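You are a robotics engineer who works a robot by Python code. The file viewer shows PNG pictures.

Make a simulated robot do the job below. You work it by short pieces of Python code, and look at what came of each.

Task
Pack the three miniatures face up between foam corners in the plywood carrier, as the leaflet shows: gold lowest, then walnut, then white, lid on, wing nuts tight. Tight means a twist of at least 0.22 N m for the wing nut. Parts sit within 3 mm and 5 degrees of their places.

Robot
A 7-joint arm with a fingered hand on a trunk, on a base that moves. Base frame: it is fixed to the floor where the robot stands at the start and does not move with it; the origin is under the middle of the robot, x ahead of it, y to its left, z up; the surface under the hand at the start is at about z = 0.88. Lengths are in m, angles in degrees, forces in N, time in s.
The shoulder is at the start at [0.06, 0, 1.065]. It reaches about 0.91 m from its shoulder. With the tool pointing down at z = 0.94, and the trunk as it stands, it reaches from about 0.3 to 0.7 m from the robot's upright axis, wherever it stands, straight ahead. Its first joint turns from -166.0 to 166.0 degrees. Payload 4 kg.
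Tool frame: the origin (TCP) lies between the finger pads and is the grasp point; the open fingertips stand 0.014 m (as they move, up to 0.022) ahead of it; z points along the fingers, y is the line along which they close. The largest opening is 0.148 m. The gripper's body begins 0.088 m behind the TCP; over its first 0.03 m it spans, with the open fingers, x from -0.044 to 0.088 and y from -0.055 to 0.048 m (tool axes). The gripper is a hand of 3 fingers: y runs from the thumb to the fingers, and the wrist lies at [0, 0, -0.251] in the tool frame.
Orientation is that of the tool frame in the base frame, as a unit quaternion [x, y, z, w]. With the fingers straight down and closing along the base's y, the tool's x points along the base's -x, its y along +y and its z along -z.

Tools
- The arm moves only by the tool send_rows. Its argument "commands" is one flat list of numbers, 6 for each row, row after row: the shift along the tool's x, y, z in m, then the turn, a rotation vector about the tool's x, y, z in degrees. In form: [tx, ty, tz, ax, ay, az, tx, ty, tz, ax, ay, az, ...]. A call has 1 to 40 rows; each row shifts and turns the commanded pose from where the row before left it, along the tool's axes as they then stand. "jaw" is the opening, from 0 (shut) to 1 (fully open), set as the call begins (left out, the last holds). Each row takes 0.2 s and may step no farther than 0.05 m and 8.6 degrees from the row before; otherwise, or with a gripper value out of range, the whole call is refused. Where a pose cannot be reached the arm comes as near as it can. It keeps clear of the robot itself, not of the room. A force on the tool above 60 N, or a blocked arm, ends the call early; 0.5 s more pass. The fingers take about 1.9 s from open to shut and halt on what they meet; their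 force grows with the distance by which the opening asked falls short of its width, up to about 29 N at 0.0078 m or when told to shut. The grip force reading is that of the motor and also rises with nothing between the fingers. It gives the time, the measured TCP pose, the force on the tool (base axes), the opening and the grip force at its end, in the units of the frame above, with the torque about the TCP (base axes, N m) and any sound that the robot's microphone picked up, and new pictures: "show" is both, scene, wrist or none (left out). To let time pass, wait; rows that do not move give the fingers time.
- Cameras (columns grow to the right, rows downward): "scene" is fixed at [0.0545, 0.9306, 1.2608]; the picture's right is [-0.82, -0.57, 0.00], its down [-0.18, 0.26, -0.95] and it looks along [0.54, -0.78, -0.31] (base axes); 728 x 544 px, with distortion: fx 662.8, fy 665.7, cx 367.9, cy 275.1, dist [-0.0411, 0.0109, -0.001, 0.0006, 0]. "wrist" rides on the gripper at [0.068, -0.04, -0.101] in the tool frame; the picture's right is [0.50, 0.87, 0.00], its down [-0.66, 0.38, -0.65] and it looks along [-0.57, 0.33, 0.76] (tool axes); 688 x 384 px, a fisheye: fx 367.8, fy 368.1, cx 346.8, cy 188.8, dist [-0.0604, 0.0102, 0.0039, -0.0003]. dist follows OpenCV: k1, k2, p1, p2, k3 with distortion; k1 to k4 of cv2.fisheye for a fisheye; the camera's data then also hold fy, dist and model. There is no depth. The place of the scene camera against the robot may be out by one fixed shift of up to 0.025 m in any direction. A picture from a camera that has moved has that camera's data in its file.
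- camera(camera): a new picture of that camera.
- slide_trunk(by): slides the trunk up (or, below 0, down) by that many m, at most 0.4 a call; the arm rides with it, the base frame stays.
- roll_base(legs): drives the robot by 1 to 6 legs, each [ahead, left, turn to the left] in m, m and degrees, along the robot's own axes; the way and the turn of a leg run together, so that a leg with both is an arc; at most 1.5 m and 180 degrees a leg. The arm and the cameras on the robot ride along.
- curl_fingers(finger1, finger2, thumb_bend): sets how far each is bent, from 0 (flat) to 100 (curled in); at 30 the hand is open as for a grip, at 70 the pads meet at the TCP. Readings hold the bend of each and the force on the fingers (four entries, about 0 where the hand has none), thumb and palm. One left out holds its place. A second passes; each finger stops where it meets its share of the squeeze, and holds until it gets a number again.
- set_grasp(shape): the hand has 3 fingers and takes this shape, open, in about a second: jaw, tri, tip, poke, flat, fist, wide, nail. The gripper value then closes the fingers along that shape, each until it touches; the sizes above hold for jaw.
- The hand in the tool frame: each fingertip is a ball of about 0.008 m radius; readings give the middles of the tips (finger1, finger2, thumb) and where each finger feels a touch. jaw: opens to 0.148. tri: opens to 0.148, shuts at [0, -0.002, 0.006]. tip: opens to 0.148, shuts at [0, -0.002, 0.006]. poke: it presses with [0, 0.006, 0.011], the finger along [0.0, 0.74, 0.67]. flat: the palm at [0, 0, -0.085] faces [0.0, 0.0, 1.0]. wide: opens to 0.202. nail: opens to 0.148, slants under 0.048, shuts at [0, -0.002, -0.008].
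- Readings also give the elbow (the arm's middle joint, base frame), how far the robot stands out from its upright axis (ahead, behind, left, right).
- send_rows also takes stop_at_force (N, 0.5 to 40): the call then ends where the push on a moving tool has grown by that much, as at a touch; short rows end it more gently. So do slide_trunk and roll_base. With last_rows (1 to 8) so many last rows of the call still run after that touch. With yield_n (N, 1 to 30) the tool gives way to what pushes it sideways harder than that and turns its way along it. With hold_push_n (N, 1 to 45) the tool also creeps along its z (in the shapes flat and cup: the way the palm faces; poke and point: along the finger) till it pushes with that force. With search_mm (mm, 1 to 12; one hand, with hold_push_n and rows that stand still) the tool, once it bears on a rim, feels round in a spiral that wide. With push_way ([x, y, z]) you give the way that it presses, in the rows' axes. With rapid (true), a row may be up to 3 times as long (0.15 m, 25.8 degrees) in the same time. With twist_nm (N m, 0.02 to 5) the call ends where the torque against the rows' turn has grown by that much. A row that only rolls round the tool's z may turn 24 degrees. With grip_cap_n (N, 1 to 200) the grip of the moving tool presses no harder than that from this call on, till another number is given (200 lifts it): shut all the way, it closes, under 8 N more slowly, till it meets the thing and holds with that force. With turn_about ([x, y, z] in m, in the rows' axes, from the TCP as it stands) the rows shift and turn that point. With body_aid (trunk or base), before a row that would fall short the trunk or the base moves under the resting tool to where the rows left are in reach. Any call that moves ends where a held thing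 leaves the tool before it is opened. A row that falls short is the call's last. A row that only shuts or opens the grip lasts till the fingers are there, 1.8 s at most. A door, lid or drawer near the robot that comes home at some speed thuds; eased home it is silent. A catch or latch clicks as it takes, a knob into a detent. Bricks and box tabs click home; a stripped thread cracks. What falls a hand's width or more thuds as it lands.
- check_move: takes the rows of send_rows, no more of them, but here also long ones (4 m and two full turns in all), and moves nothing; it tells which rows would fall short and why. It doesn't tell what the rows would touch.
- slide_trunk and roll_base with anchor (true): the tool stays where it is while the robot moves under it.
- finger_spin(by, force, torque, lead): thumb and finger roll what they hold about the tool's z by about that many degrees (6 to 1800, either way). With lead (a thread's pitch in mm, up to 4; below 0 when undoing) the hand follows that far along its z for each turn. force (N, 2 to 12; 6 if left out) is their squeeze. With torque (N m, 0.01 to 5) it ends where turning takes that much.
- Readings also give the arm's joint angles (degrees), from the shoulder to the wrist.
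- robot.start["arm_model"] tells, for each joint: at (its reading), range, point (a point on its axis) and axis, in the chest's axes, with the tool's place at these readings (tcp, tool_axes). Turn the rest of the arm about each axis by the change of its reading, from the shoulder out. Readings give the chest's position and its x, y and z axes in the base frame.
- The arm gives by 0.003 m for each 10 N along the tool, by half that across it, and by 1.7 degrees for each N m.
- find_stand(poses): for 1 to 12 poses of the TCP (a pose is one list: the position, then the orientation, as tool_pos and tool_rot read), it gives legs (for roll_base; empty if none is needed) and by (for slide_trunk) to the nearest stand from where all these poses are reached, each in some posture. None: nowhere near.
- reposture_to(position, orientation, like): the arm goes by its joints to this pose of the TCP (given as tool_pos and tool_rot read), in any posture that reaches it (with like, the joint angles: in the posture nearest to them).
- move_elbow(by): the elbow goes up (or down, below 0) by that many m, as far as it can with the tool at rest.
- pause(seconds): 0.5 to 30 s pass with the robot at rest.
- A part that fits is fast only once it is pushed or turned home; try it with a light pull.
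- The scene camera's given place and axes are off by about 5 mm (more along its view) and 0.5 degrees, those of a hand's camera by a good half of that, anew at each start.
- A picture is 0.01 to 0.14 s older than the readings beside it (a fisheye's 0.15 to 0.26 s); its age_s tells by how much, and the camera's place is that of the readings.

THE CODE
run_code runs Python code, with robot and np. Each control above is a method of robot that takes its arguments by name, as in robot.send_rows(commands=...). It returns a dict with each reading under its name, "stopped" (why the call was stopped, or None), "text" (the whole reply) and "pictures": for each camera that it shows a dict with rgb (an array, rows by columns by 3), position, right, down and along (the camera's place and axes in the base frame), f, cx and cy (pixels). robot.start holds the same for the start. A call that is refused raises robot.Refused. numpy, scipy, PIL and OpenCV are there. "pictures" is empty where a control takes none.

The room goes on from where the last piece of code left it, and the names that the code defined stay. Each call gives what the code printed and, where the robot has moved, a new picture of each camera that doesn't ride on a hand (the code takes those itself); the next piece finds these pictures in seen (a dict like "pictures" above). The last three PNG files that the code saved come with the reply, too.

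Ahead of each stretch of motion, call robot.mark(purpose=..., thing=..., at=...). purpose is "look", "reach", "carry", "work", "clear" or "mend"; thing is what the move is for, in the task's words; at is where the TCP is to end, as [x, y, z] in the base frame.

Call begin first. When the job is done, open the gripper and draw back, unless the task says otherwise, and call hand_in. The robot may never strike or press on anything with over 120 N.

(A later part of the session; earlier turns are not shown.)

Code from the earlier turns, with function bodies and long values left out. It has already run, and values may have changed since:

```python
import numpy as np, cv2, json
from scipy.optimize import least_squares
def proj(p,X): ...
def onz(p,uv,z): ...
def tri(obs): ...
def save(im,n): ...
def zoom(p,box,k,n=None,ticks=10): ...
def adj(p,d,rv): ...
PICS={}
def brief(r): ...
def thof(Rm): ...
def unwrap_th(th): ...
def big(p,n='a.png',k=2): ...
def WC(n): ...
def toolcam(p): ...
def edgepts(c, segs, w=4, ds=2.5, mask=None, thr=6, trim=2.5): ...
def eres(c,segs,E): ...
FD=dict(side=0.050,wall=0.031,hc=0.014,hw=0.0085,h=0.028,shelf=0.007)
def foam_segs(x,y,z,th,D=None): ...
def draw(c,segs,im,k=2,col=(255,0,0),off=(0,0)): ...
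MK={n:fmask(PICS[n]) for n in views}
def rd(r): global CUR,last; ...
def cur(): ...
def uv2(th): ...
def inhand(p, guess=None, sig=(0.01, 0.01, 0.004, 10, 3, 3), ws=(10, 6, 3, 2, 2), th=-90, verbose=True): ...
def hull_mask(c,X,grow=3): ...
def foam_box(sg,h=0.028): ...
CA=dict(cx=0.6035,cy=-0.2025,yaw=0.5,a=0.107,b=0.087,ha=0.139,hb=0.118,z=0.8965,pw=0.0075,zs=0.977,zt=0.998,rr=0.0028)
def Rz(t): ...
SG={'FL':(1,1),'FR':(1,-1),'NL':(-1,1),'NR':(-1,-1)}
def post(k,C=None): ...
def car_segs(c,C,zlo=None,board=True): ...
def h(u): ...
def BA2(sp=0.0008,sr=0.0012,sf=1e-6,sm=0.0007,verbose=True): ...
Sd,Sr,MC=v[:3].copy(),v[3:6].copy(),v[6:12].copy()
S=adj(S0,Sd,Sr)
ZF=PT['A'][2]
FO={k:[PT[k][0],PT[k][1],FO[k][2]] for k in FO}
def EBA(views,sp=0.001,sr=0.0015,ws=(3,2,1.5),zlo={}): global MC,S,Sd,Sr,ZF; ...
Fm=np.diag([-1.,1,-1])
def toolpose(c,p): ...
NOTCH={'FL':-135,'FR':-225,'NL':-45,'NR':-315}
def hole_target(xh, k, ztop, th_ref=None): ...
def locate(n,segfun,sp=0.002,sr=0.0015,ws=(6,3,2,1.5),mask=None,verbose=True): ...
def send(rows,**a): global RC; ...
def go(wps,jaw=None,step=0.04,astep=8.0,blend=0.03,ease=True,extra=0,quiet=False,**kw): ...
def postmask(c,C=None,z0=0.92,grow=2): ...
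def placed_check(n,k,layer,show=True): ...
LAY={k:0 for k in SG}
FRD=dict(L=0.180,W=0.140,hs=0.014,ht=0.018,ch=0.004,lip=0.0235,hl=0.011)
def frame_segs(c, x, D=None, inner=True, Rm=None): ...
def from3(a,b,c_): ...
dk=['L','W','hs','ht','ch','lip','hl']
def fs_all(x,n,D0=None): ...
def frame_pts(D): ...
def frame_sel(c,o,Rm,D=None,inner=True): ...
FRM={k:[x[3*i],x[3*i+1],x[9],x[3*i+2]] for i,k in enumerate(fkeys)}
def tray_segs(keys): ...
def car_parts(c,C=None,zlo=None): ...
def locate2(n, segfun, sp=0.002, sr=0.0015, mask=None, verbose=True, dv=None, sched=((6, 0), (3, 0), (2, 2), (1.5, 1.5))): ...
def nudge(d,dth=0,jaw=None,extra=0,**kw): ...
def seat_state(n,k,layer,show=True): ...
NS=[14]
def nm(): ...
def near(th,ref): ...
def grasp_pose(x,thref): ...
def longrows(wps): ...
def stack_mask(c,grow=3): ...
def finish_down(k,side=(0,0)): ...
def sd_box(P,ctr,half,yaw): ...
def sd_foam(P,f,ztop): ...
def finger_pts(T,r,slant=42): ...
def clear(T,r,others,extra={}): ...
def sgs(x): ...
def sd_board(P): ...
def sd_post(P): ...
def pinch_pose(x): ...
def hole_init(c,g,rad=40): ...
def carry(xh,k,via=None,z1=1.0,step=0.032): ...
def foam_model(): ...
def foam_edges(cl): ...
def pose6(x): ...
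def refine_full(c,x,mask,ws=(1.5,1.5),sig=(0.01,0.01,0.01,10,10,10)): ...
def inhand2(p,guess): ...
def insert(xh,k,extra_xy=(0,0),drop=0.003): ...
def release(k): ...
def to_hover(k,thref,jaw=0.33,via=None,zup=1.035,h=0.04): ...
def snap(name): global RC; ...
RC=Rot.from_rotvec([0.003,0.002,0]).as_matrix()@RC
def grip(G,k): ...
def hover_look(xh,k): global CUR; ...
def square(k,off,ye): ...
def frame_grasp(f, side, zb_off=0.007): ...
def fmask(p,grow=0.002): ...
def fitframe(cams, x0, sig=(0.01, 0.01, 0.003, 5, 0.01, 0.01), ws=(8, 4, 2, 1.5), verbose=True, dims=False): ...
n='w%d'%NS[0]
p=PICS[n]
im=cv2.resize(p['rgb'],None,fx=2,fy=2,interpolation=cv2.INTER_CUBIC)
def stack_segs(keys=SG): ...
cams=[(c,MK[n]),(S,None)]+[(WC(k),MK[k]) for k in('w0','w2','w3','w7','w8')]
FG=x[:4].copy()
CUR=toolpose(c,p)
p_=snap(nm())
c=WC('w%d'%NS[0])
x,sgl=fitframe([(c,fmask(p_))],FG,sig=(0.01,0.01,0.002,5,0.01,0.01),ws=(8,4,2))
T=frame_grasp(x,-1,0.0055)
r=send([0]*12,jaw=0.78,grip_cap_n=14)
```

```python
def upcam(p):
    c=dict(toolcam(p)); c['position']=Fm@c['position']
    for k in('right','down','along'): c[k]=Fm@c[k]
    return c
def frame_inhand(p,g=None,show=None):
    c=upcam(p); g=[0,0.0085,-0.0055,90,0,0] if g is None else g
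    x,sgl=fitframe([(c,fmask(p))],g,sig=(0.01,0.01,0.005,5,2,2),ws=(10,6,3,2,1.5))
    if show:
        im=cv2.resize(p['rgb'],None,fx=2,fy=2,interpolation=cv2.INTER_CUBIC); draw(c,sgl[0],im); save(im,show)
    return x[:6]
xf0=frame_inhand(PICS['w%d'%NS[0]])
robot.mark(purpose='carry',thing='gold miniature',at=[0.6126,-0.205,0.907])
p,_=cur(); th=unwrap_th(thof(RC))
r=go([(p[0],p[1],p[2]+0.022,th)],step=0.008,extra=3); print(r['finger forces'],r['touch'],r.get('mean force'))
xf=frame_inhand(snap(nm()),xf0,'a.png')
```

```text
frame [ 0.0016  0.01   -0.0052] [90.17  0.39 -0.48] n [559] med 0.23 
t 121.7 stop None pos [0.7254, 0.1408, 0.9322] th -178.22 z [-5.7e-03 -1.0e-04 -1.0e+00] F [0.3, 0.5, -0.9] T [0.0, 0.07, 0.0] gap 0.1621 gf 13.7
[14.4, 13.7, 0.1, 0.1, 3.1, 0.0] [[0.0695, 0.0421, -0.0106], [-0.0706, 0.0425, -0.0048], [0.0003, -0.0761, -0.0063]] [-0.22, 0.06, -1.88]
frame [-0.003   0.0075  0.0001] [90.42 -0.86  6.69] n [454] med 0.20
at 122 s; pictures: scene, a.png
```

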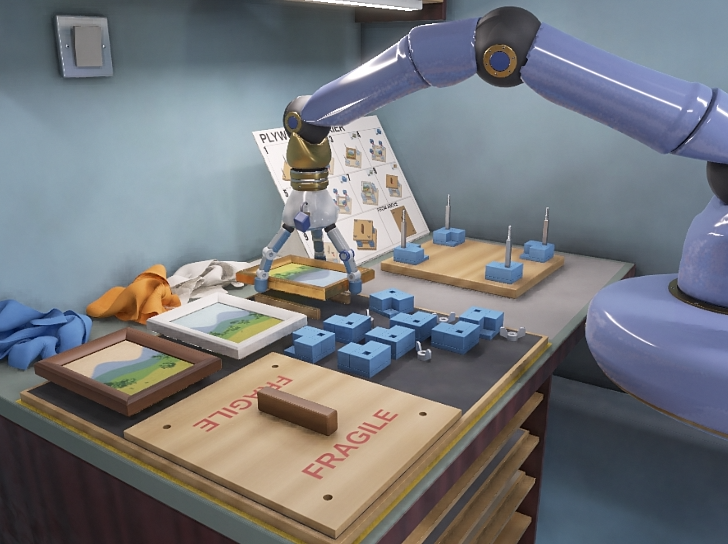

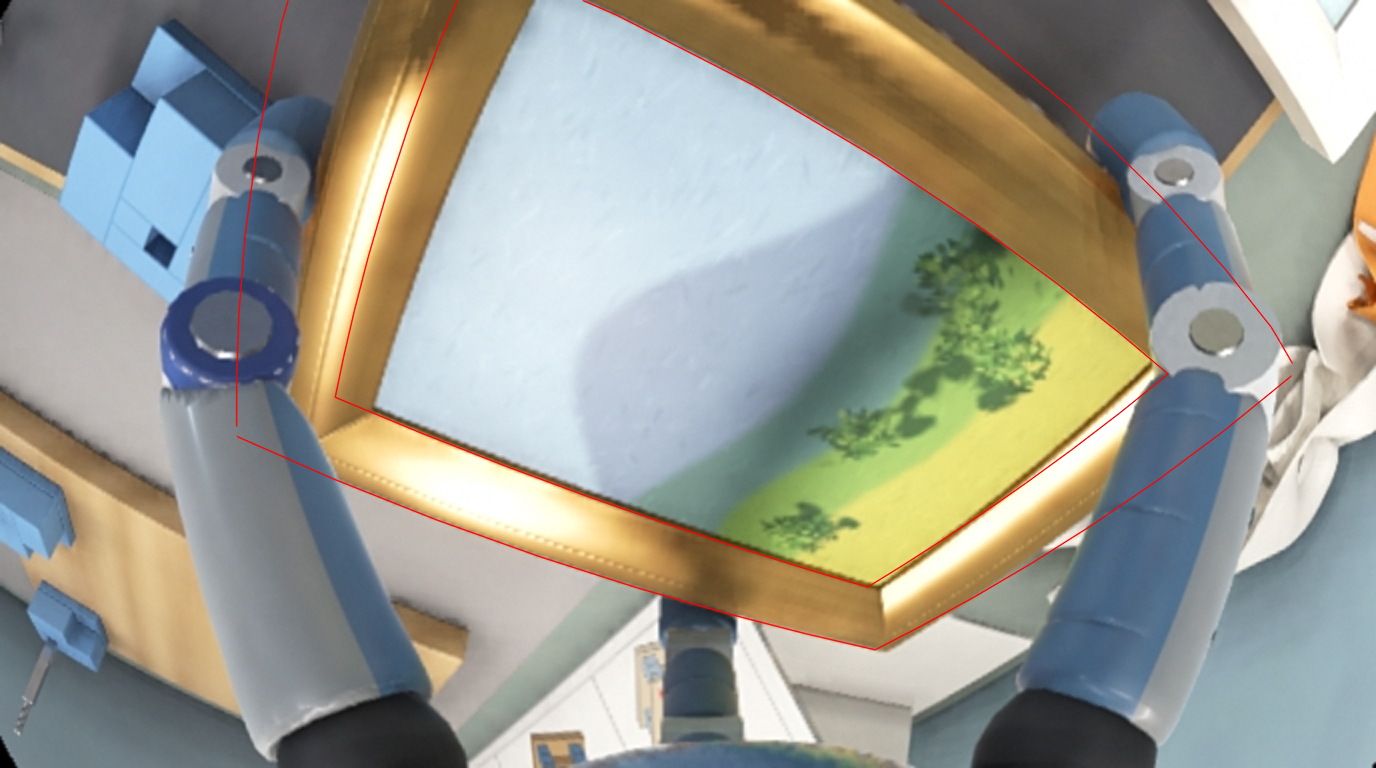

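```python
p=PICS['w%d'%NS[0]]; c=upcam(p); Pm=frame_pts(FRD)
print(proj(c,Pm@pose6(xf0).T+xf0[:3]).round(0)[8:])
```

```text
[[ 629.  176.]
 [ 436.  335.]
 [ 120.  226.]
 [ 214. -107.]
 [ 571.  180.]
 [ 432.  302.]
 [ 171.  205.]
 [ 254.  -17.]]
at 122 s; pictures: none, as the robot has not moved
```

```python
Sx=adj(robot.camera(camera='scene')['pictures']['scene'],Sd,Sr); zoom(Sx,(220,220,400,330),7,'b.png'); print(last['fingertips'],last['bend'])
```

```text
[[0.0762, 0.0418, 0.0015], [-0.0756, 0.0422, 0.0022], [0.0006, -0.0816, 0.0046]] [26.0, 26.0, 31.0]
at 122 s; pictures: b.png
```

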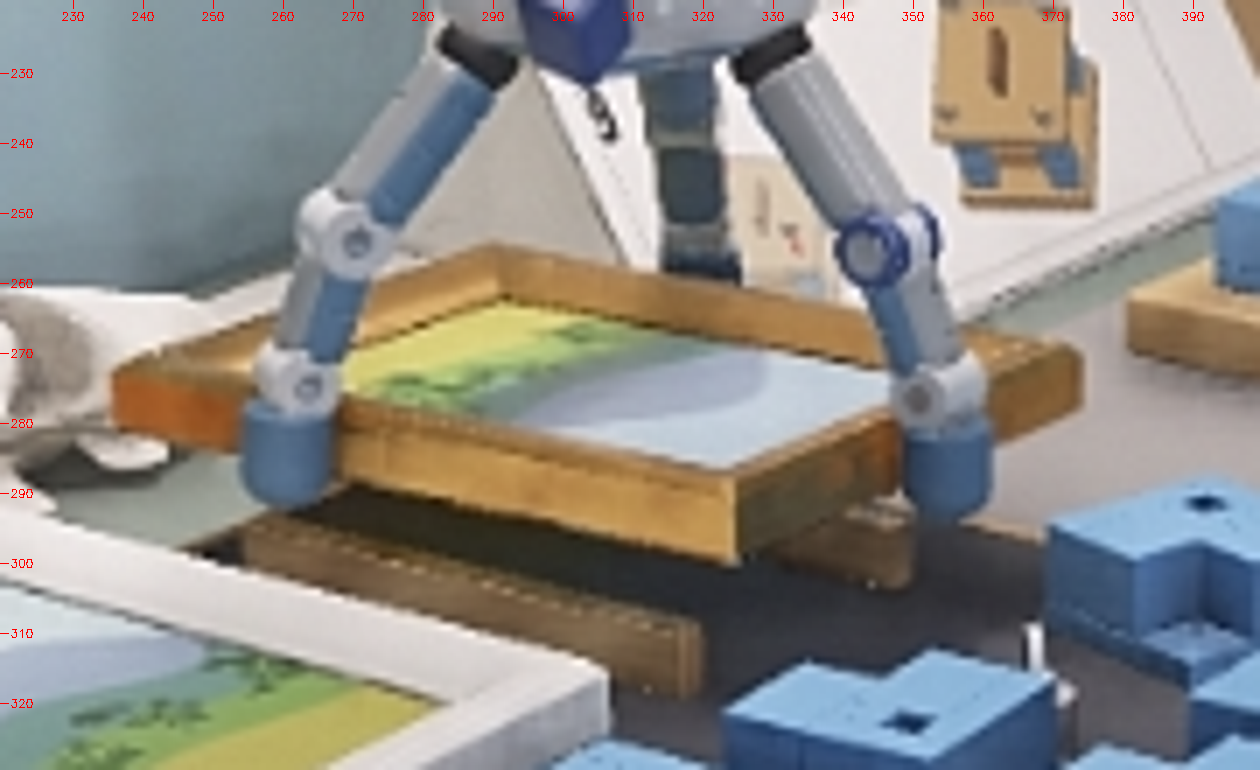

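```python
U=np.array([h((1157,363)),h((880,588)),h((374,408)),h((877,649))]); idx=[12,13,14,9]
o=least_squares(lambda x:np.r_[(proj(c,Pm[idx]@pose6(x).T+x[:3])-U).ravel(),(x-xf0)/np.array([.02,.02,.02,5,5,5])],xf0,x_scale=[.001,.001,.001,1,1,1]); print(o.x.round(4),o.fun.round(1))
x,sgl=fitframe([(c,fmask(p))],o.x,sig=(0.01,0.01,0.005,5,2,2),ws=(4,3,2,1.5)); xf=x[:6]
im=cv2.resize(p['rgb'],None,fx=2,fy=2,interpolation=cv2.INTER_CUBIC); draw(c,sgl[0],im); save(im,'a.png')
```

```text
[-4.60000e-03  2.01000e-02 -5.80000e-03  8.52458e+01 -5.37120e+00
 -4.40600e-01] [ 0.2  0.1 -1.  -0.8  0.1  0.   0.8  0.7 -0.3  0.5 -0.  -1.  -1.2  0. ]
frame [-0.0057  0.0182 -0.0048] [ 8.687e+01 -3.950e+00  8.000e-02] n [336] med 0.16
at 122 s; pictures: a.png
```

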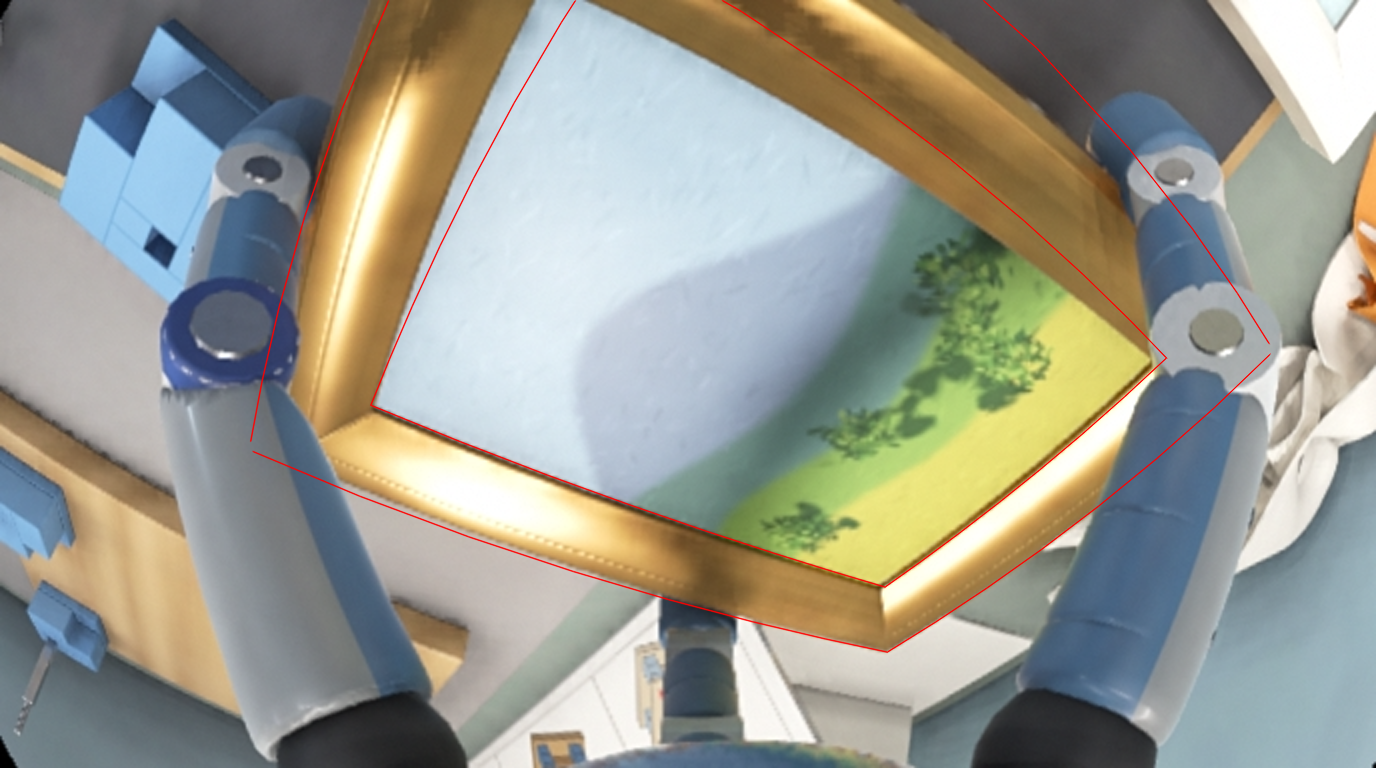

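```python
def frame_inhand(p,gs,show=None,verbose=True):
    c=upcam(p); m=fmask(p); best=None
    for g in gs:
        x,sgl=fitframe([(c,m)],g,sig=(0.005,0.005,0.003,2,1.5,1.5),ws=(9,6,3,2,1.5),verbose=False)
        E=edgepts(c,sgl[0],w=1.5,mask=m,thr=4); sc=(np.abs(eres(c,sgl[0],E))<0.6).sum()
        if best is None or sc>best[0]: best=(sc,x[:6],sgl[0])
    if verbose: print('frame in hand',best[1][:3].round(4),best[1][3:].round(2),'score',best[0])
    if show:
        im=cv2.resize(p['rgb'],None,fx=2,fy=2,interpolation=cv2.INTER_CUBIC); draw(c,best[2],im); save(im,show)
    return best[1]
xf=frame_inhand(p,[xf0+[0,0.006,-0.004,0,a,b] for a in(0,1.5) for b in(-2.4,0,2.4)],'a.png')
sgw=((Pm@pose6(xf).T+xf[:3])@Fm.T)@p['R'].T+p['p']; print(sgw[:4].round(4))
```

```text
frame in hand [ 0.001   0.0158 -0.0091] [90.53 -0.41  1.7 ] score 412
[[0.83   0.2145 0.9256]
 [0.8357 0.0729 0.9213]
 [0.6527 0.0654 0.9235]
 [0.6471 0.2071 0.9278]]
at 122 s; pictures: a.png
```

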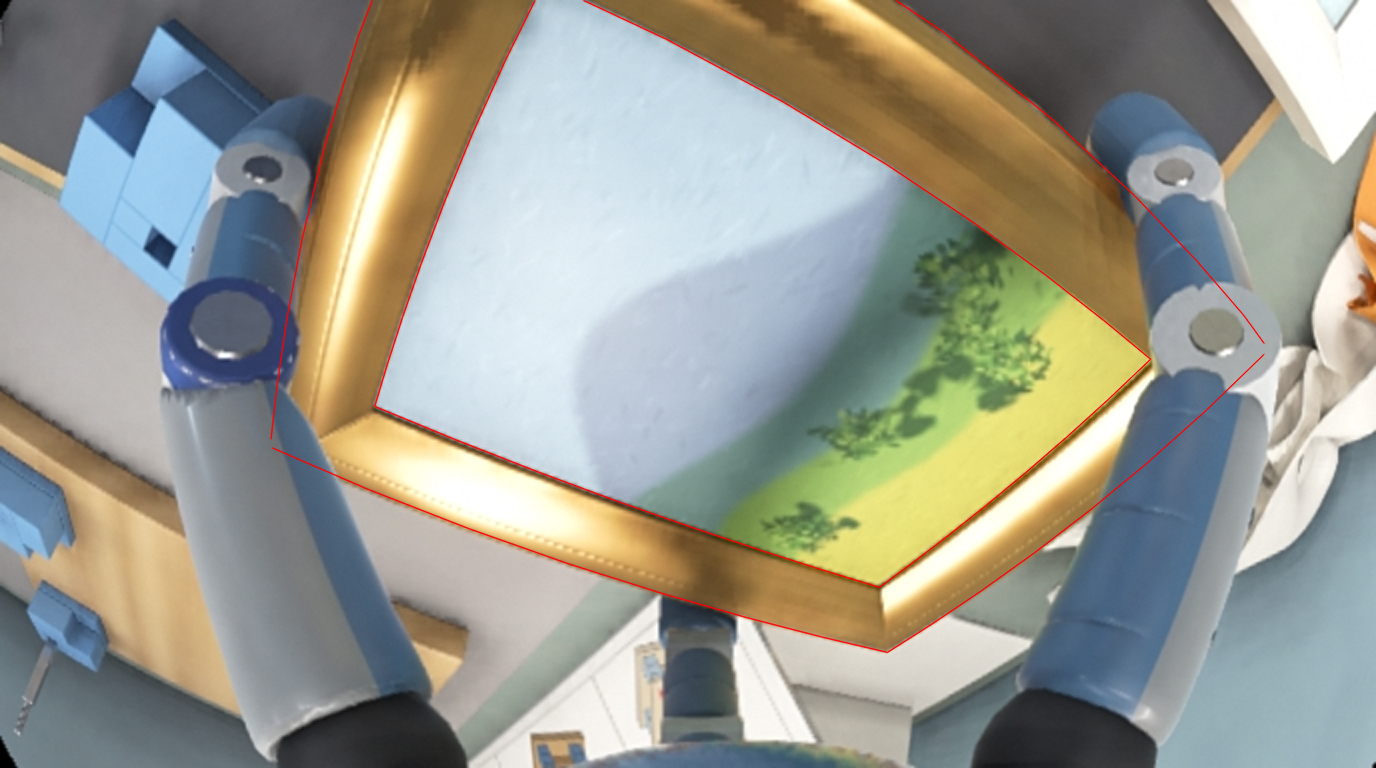

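```python
r=rd(robot.pause(seconds=1.5)); print(r['finger forces'],r['touch'],r['fingertips'],r['finger_gap'],r['gripper_force'],r.get('mean force'))
p=snap(nm()); xf2=frame_inhand(p,[xf])
```

```text
[14.7, 14.3, 0.0, 0.0, 0.0, 0.1] [[0.069, 0.0422, -0.0085], [-0.0709, 0.0429, -0.0057], None] [[0.0755, 0.042, 0.002], [-0.0772, 0.0436, 0.0023], [-0.0003, -0.0828, 0.0044]] 0.1615 13.9 [0.07, 0.05, -1.94]
frame in hand [ 0.0015  0.0182 -0.0125] [91.06  6.72  1.75] score 437
at 123 s; pictures: scene
```

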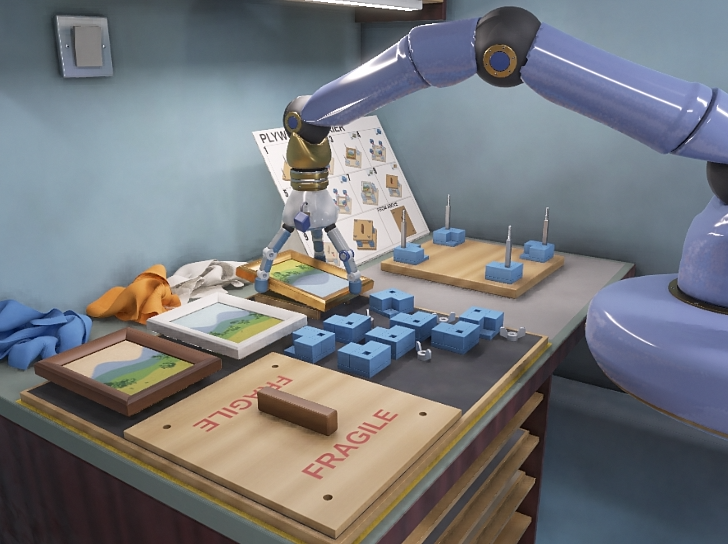

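```python
print('riser',onz(Sx,[(319,308.5),(316.5,309),(254.5,294.5),(350,293)],0.905).round(3))
print('cloth',onz(WC('w38'),[h((1010,470)),h((1060,410)),h((1122,355)),h((1300,220))],0.89).round(3))
N2={'hub':{'w3':(165.7,55.3),'w2':(445,95.8),'w0':(426.6,163.8),'w7':h((1258,88))},'wa':{'w3':(147.5,53),'w2':(437,100),'w0':(417.5,169.7)},'wb':{'w3':(175,66.5),'w2':(455,97.5),'w0':(438,166.7)}}
for k,d in N2.items(): print(k,tri([(WC(n_),u) for n_,u in d.items()])[0].round(4))
sgw=((Pm@pose6(xf2).T+xf2[:3])@Fm.T)@p['R'].T+p['p']; print(sgw[:4].round(4)); print(foam_segs(*FO['A'][:2],ZF,FO['A'][2])[:6,0].round(3))
```

```text
riser [[0.669 0.197 0.905]
 [0.671 0.2   0.905]
 [0.796 0.207 0.905]
 [0.671 0.113 0.905]]
cloth [[0.893 0.107 0.89 ]
 [0.886 0.141 0.89 ]
 [0.887 0.173 0.89 ]
 [0.908 0.265 0.89 ]]
hub [0.5951 0.1703 0.8967]
wa [0.605  0.1602 0.9054]
wb [0.5867 0.1814 0.9045]
[[0.831  0.2147 0.9334]
 [0.8383 0.0731 0.9293]
 [0.6566 0.0644 0.9088]
 [0.6493 0.206  0.9129]]
[[0.616 0.071 0.914]
 [0.629 0.119 0.914]
 [0.599 0.128 0.914]
 [0.594 0.11  0.914]
 [0.576 0.115 0.914]
 [0.567 0.085 0.914]]
at 123 s; pictures: none, as the robot has not moved
```

```python
robot.mark(purpose='mend',thing='gold miniature',at=[0.737,0.146,0.912])
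p,_=cur(); th=unwrap_th(thof(RC))
r=go([(p[0]+0.012,p[1]+0.005,p[2]-0.001,th),(p[0]+0.012,p[1]+0.005,0.912,th)],step=0.008,blend=0.003,stop_at_force=6); print(r['finger forces'],r['touch'])
r=send([0]*12,jaw=0.9); brief(r)
n=nm(); p=snap(n); xf=frame_inhand(p,[xf2*[1,1,0,1,0,0]+[0,0,z,0,0,0] for z in(-0.011,-0.008)],'a.png')
```

```text
t 124.3 stop stopped in row 3: the held thing left the tool; the commanded pose is now the measured one pos [0.7302, 0.1429, 0.9324] th -178.22 z [ 0.0029 -0.0028 -1.    ] F [-0.2, 0.7, -0.2] T [0.06, -0.04, 0.0] gap 0.1566 gf 0.1
[0.6, 0.1, 0.1, 0.1, 0.0, 0.1] [[0.0697, 0.0443, 0.0075], None, None]
t 125.5 stop None pos [0.7303, 0.1426, 0.9323] th -178.22 z [ 0.0029 -0.0028 -1.    ] F [0.0, -0.7, 1.0] T [-0.02, -0.02, -0.01] gap 0.1805 gf 0.2
frame in hand [-0.0002  0.0131 -0.0117] [ 91.72   1.68 -13.99] score 206
at 126 s; pictures: scene, a.png
```

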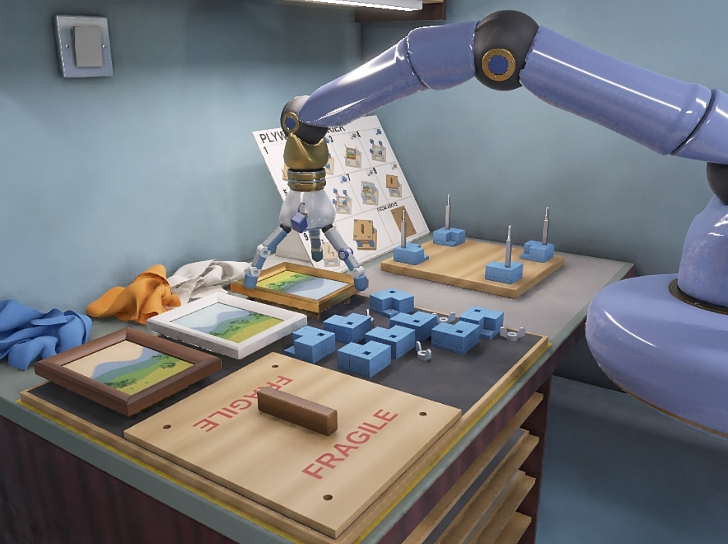

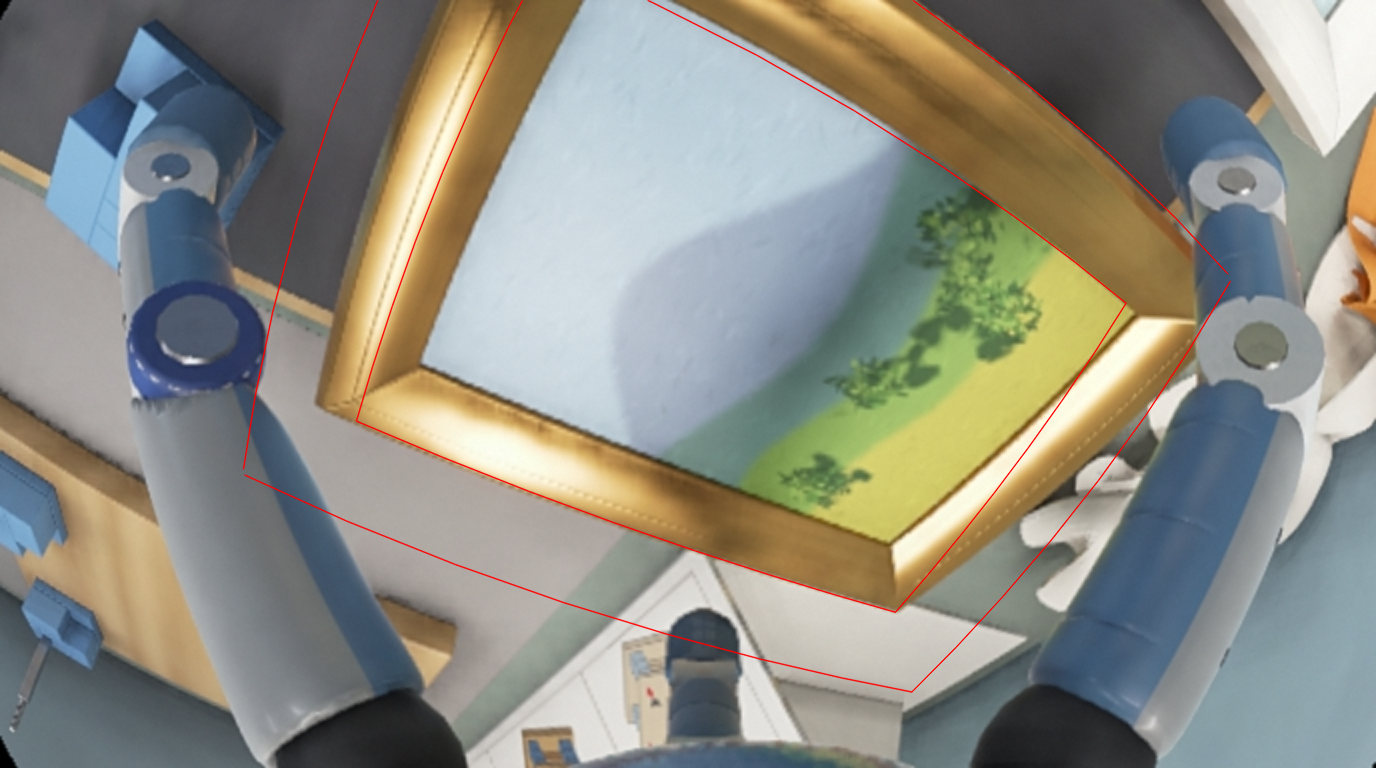

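```python
c=WC(n); MK[n]=fmask(p)
c=locate2(n,lambda c:(np.concatenate([tray_segs('A'),car_parts(c)[0]]),car_parts(c)[1][:0]),sp=0.001,sr=0.001,sched=((4,0),(3,0),(2,0)))
def frame_init(c,uv3,z):
    P=onz(c,uv3,z+FRD['hl']); ctr=(P[0]+P[2])/2; d=P[1]-P[2]; return np.r_[ctr[:2],z,np.degrees(np.arctan2(d[1],d[0]))]
g=frame_init(c,[h((1136,315)),h((891,546)),h((421,366))],0.9055); print(g)
x,sgl=fitframe([(c,MK[n])],g,sig=(0.01,0.01,0.002,5,0.5,0.5),ws=(5,3,2,1.5)); FG=x[:4].copy(); FRM['gold']=list(FG)
im=cv2.resize(p['rgb'],None,fx=2,fy=2,interpolation=cv2.INTER_CUBIC); draw(c,sgl[0],im); save(im,'a.png'); CUR=toolpose(c,p); print(CUR[0])
def frame_grasp(f,side,zb_off=0.0055,back=0.0425):
    o=np.array(f[:3]); return np.r_[o+side*back*uv2(f[3])+[0,0,zb_off],f[3]+(180 if side<0 else 0)]
T=frame_grasp(FG,-1); T[3]=near(T[3],-180); print(T)
for r_ in(0.097,0.09,0.08,0.07,0.06):
    tip=T[:3]+uv2(T[3])*r_+[0,0,-np.interp(r_,[0.05,0.082,0.097],[0.006,0.005,-0.004])]
    print(r_,tip.round(4),(sd_foam(tip[None],FO['A'],ZF)-0.0097).round(4),round(np.linalg.norm(tip-[0.605,0.1602,0.903])-0.0097-0.004,4))
```

```text
loc w43 [ 1.17  1.18 -0.51] [ 0.1  -0.07  0.02] sd [0.25 0.14 0.26] n 146 0 med 0.09 -1.00
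[0.75336029 0.1444141  0.9055     2.38112196]
frame [0.7525 0.1456 0.9067] [ 2.46  0.6  -0.33] n [688] med 0.28 
[0.73091271 0.14368592 0.93217038]
[ 7.10068868e-01  1.43731197e-01  9.12248873e-01 -1.77542146e+02]
0.097 [0.6132 0.1396 0.9162] [0.0054] 0.0121
0.09 [0.6202 0.1399 0.912 ] [0.0074] 0.0132
0.08 [0.6301 0.1403 0.9072] [0.0106] 0.0186
0.07 [0.6401 0.1407 0.9069] [0.0141] 0.0267
0.06 [0.6501 0.1412 0.9066] [0.0203] 0.0354
at 126 s; pictures: a.png
```

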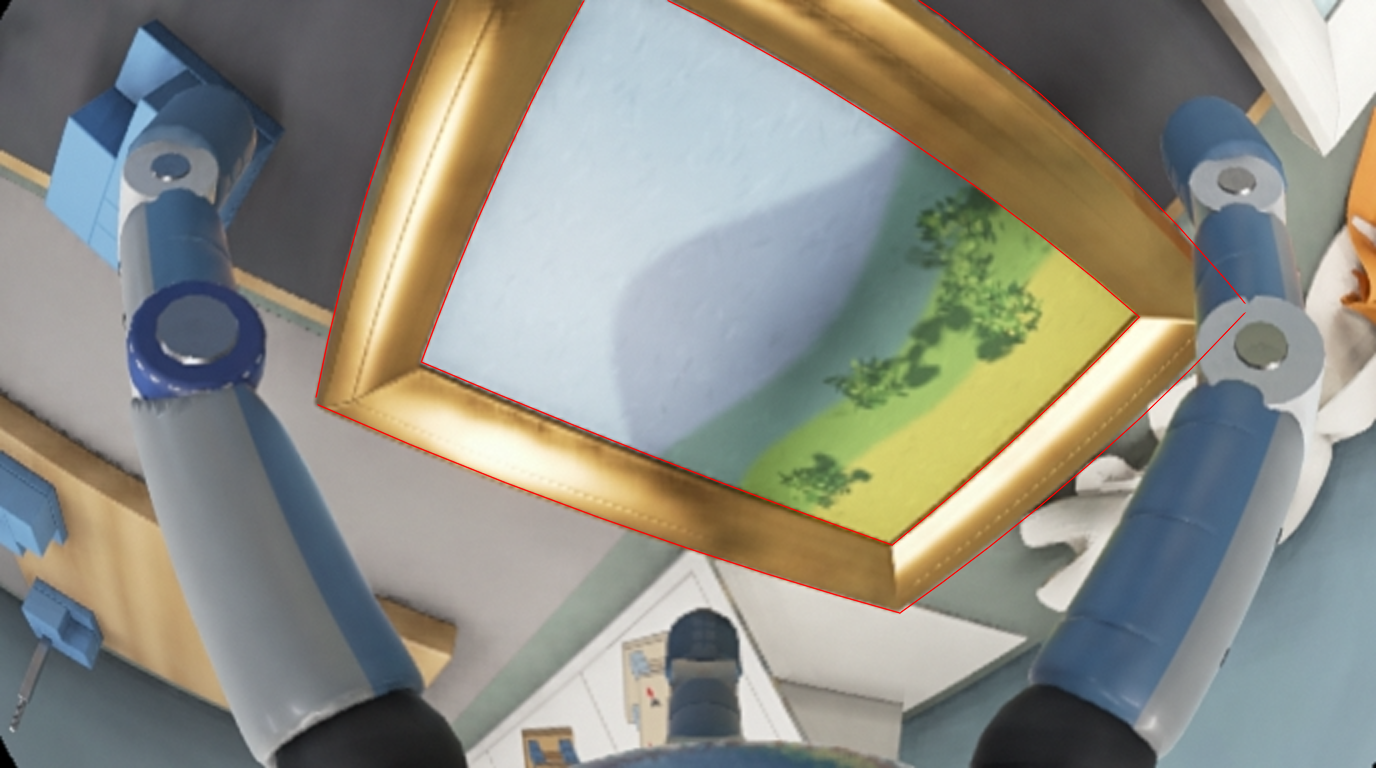

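```python
T=frame_grasp(FG,-1,0.008); T[3]=near(T[3],-180)
robot.mark(purpose='mend',thing='gold miniature',at=[float(t) for t in T[:3]])
r=go([(T[0],T[1],0.932,T[3]),T],step=0.012,blend=0.003,stop_at_force=4)
r=send([0]*18,jaw=0.49,grip_cap_n=16); print(r['text'])
p=snap(nm()); xf0=frame_inhand(p,[[0,0.0425+d,-0.008,90,0,0] for d in(0,0.004)],'a.png'); zoom(robot.camera(camera='scene')['pictures']['scene'],(220,200,400,330),7,'b.png')
```

```text
t 127.4 stop None pos [0.7104, 0.1427, 0.9168] th -177.73 z [ 0.0043 -0.0042 -1.    ] F [0.2, 0.9, 0.3] T [-0.01, 0.02, 0.02] gap 0.1806 gf 0.0
time_s: 133.0
tool_pos: [0.711, 0.1417, 0.9167]
tool_rot: [0.694, 0.72, 0.001, 0.005]
ft_force: [2.4, 0.3, 3.5]
mean force: [1.56, -0.06, 1.95]
wrist_torque: [-0.05, -0.15, 0.0]
finger_gap: 0.1467
gripper_force: 16.4
shape: wide
bend: [27.0, 30.0, 33.0]
finger forces: [13.7, 14.0, 0.0, 0.0, 0.0, 0.1]
fingertips: [[0.077, 0.0377, 0.0022], [-0.0748, 0.0361, 0.0038], [-0.0005, -0.0647, 0.01]]
touch: [[0.0708, 0.0381, -0.0055], [-0.0691, 0.0362, -0.0043], -]
joint angles: [-26.5, 58.3, -24.0, 65.7, 23.1, 60.0, -0.8]
elbow: [0.4115, 0.1226, 1.2999]
joints allow a turn about the tool's z of: [190.0, -200.0]
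trunk travel left (down, up): [-0.585, 0.005]
robot x, y, heading: [0.0712, -0.0019, 0.2]
stands out: [0.691, 0.324, 0.329, 0.261]
chest position: [0.0716, 0.0011, 1.1502]
chest axes: [[1.0, 0.0, -0.0001], [0.0, 1.0, -0.0001], [0.0001, 0.0001, 1.0]]
frame in hand [-0.0003  0.0396 -0.0131] [89.9  -0.88 -1.1 ] score 396
at 135 s; pictures: scene, a.png, b.png
```

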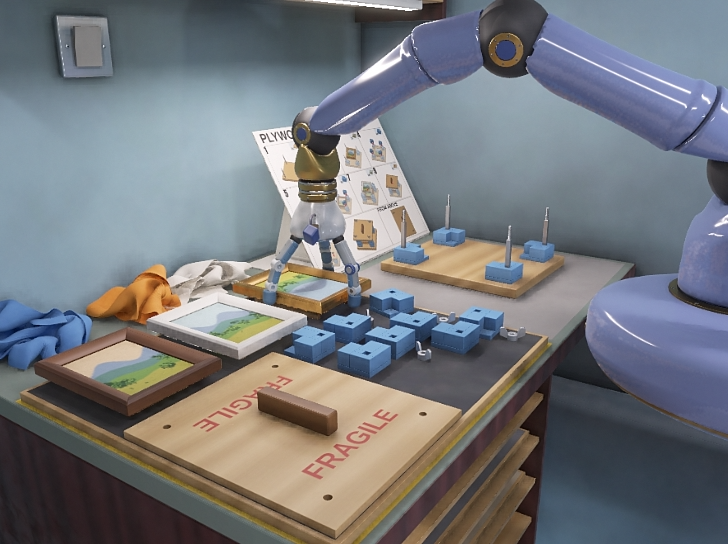

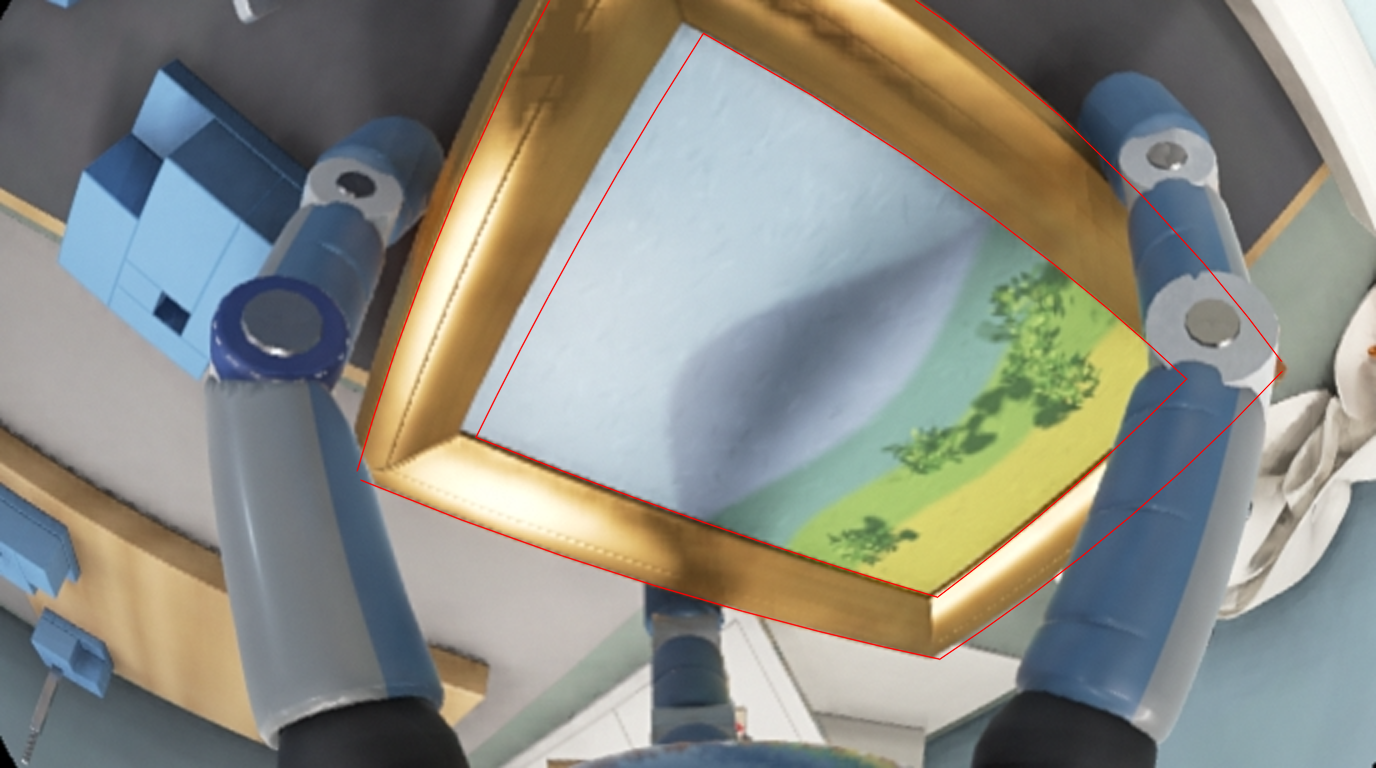

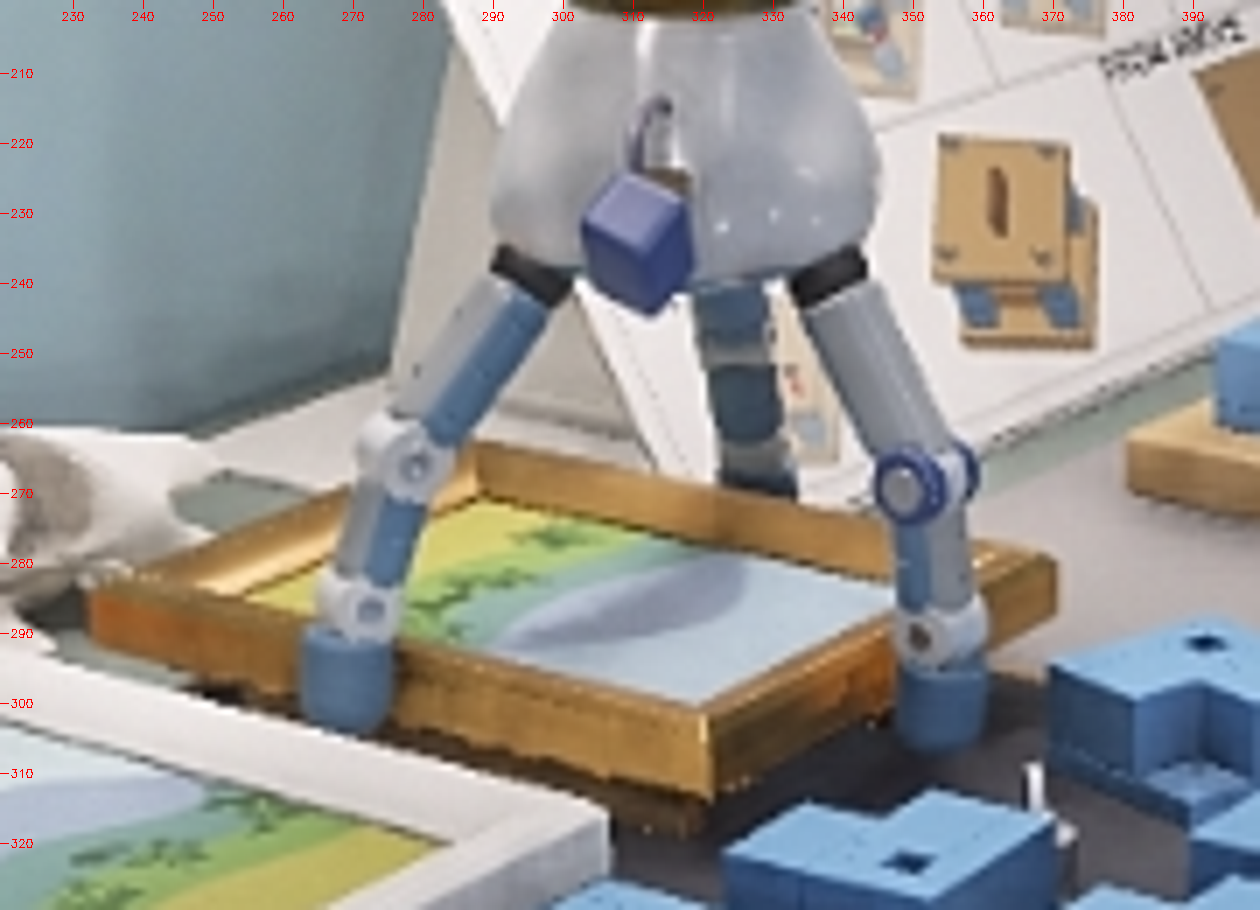

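```python
r=rd(robot.curl_fingers(thumb_bend=43)); print(r['text'])
p=snap(nm()); xf0=frame_inhand(p,[[0,0.036+d,z,90,0,0] for d in(0,0.003) for z in(-0.011,-0.009)],'a.png'); zoom(robot.camera(camera='scene')['pictures']['scene'],(220,200,400,330),7,'b.png')
```

```text
time_s: 137.9
tool_pos: [0.7108, 0.1417, 0.9167]
tool_rot: [0.693, 0.721, 0.001, 0.005]
ft_force: [2.3, -1.1, 2.0]
mean force: [2.36, -0.15, 3.06]
wrist_torque: [-0.05, -0.13, -0.01]
finger_gap: 0.1157
gripper_force: 8.7
shape: fingers
bend: [27.0, 30.0, 34.0]
finger forces: [8.3, 8.5, 0.0, 0.0, 0.0, 0.0]
fingertips: [[0.0775, 0.0378, 0.0017], [-0.0748, 0.0361, 0.0038], [0.0002, -0.0674, 0.0065]]
touch: [[0.0711, 0.0385, -0.0049], [-0.0692, 0.0361, -0.0045], -]
joint angles: [-26.4, 58.3, -24.0, 65.7, 23.1, 60.0, -0.8]
elbow: [0.4115, 0.1226, 1.2999]
trunk travel left (down, up): [-0.585, 0.005]
robot x, y, heading: [0.0712, -0.0019, 0.2]
stands out: [0.691, 0.324, 0.329, 0.261]
chest position: [0.0716, 0.0011, 1.1502]
chest axes: [[1.0, 0.0, -0.0001], [0.0, 1.0, -0.0001], [0.0001, 0.0001, 1.0]]
frame in hand [-0.0005  0.0358 -0.0125] [89.86 -0.45 -0.48] score 470
at 138 s; pictures: scene, a.png, b.png
```

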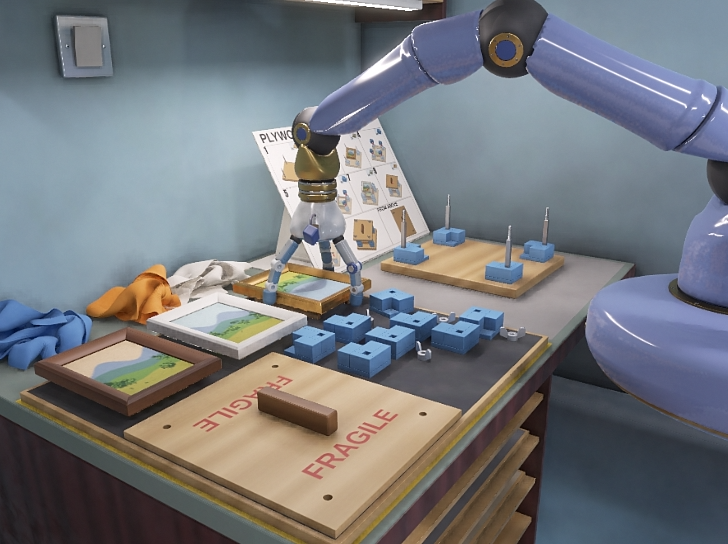

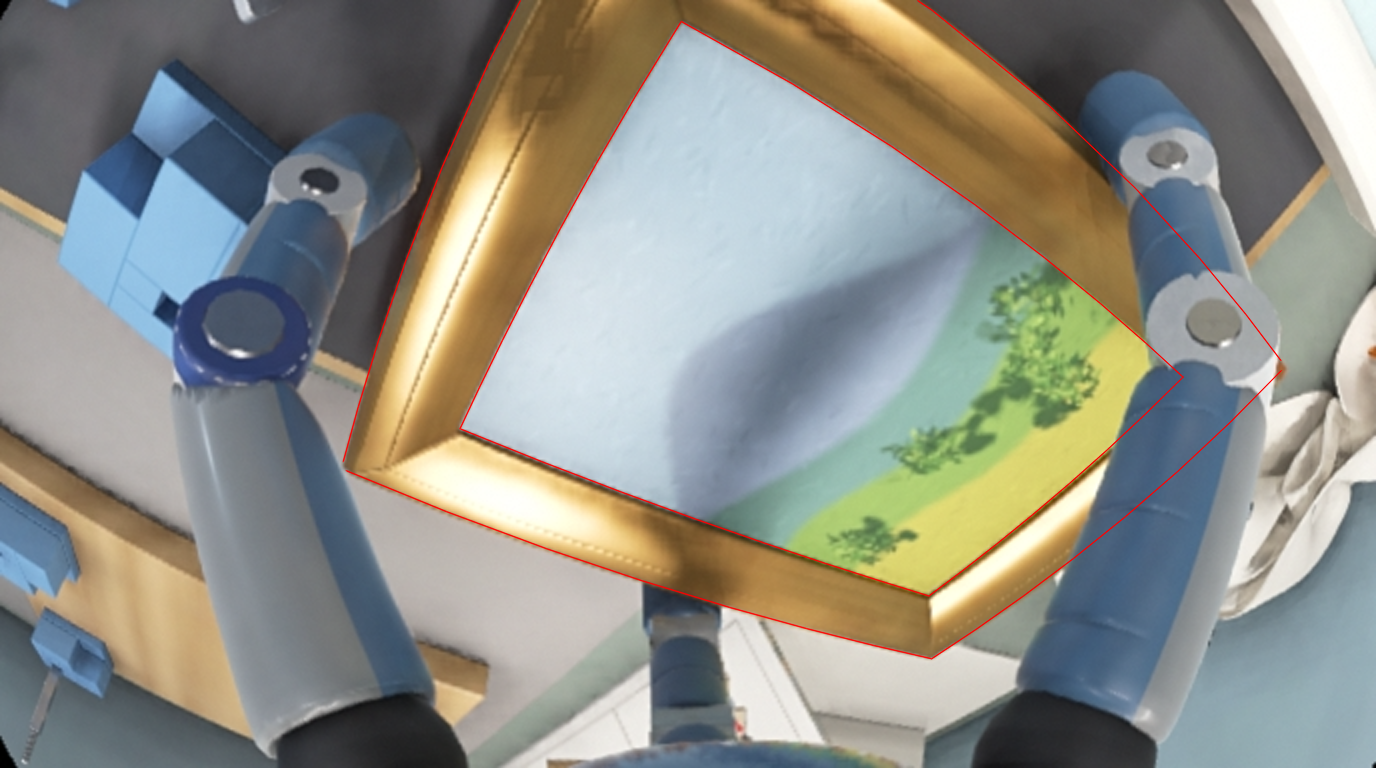

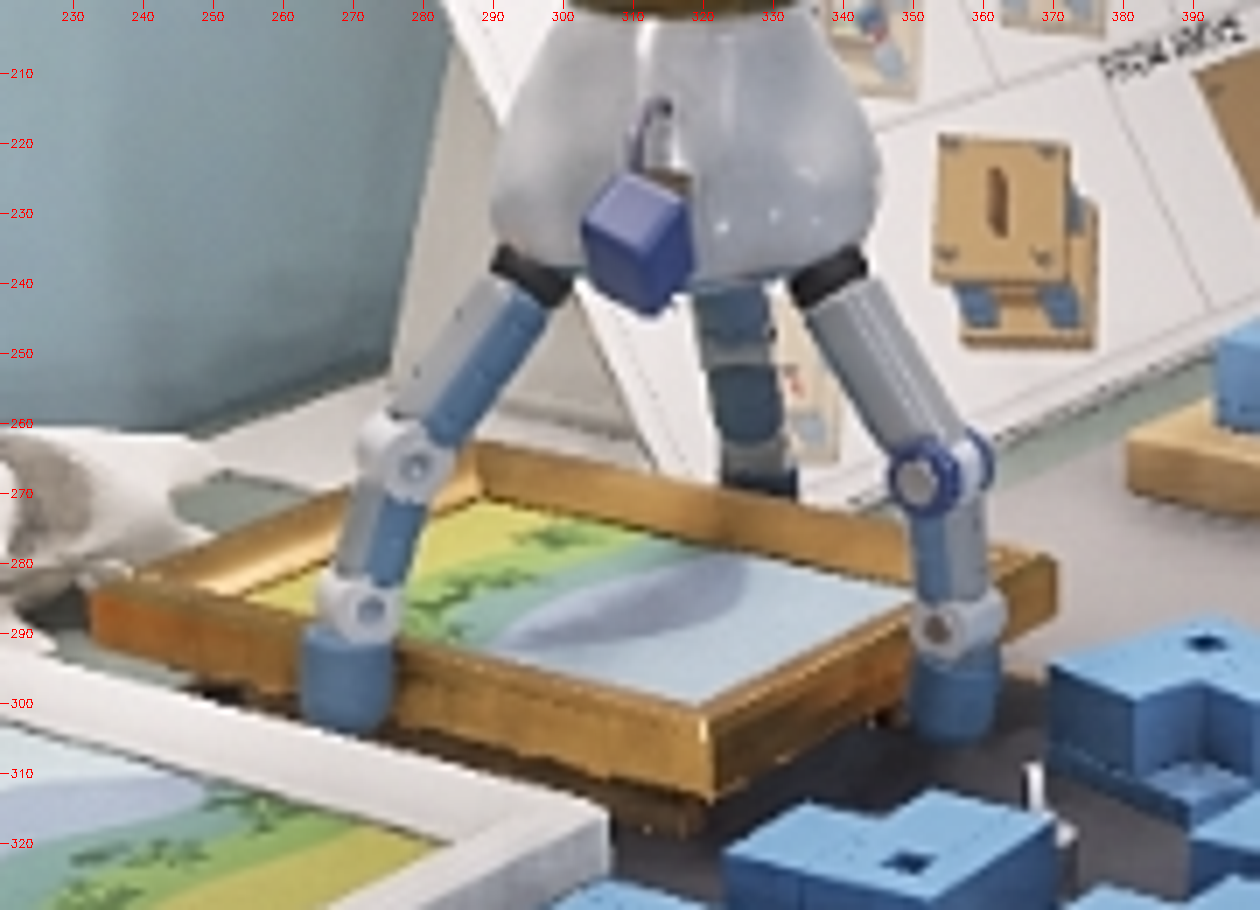

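```python
r=rd(robot.curl_fingers(thumb_bend=48)); print({k:r.get(k) for k in('time_s','finger forces','fingertips','touch','bend','gripper_force','finger_gap','mean force')})
p=snap(nm()); xf0=frame_inhand(p,[xf0],'a.png')
```

```text
{'time_s': 138.8, 'finger forces': [7.6, 7.9, 0.0, 0.1, 8.2, 0.1], 'fingertips': [[0.0788, 0.0403, 0.0004], [-0.0749, 0.037, 0.0027], [0.0006, -0.0591, 0.0078]], 'touch': [[0.0705, 0.0398, -0.0059], [-0.0691, 0.038, -0.005], [-0.0004, -0.0536, 0.0072]], 'bend': [26.0, 29.0, 36.0], 'gripper_force': 12.6, 'finger_gap': 0.1109, 'mean force': [0.27, -0.26, 2.62]}
frame in hand [-0.0005  0.0375 -0.012 ] [89.86 -0.14 -0.42] score 424
at 139 s; pictures: scene, a.png
```

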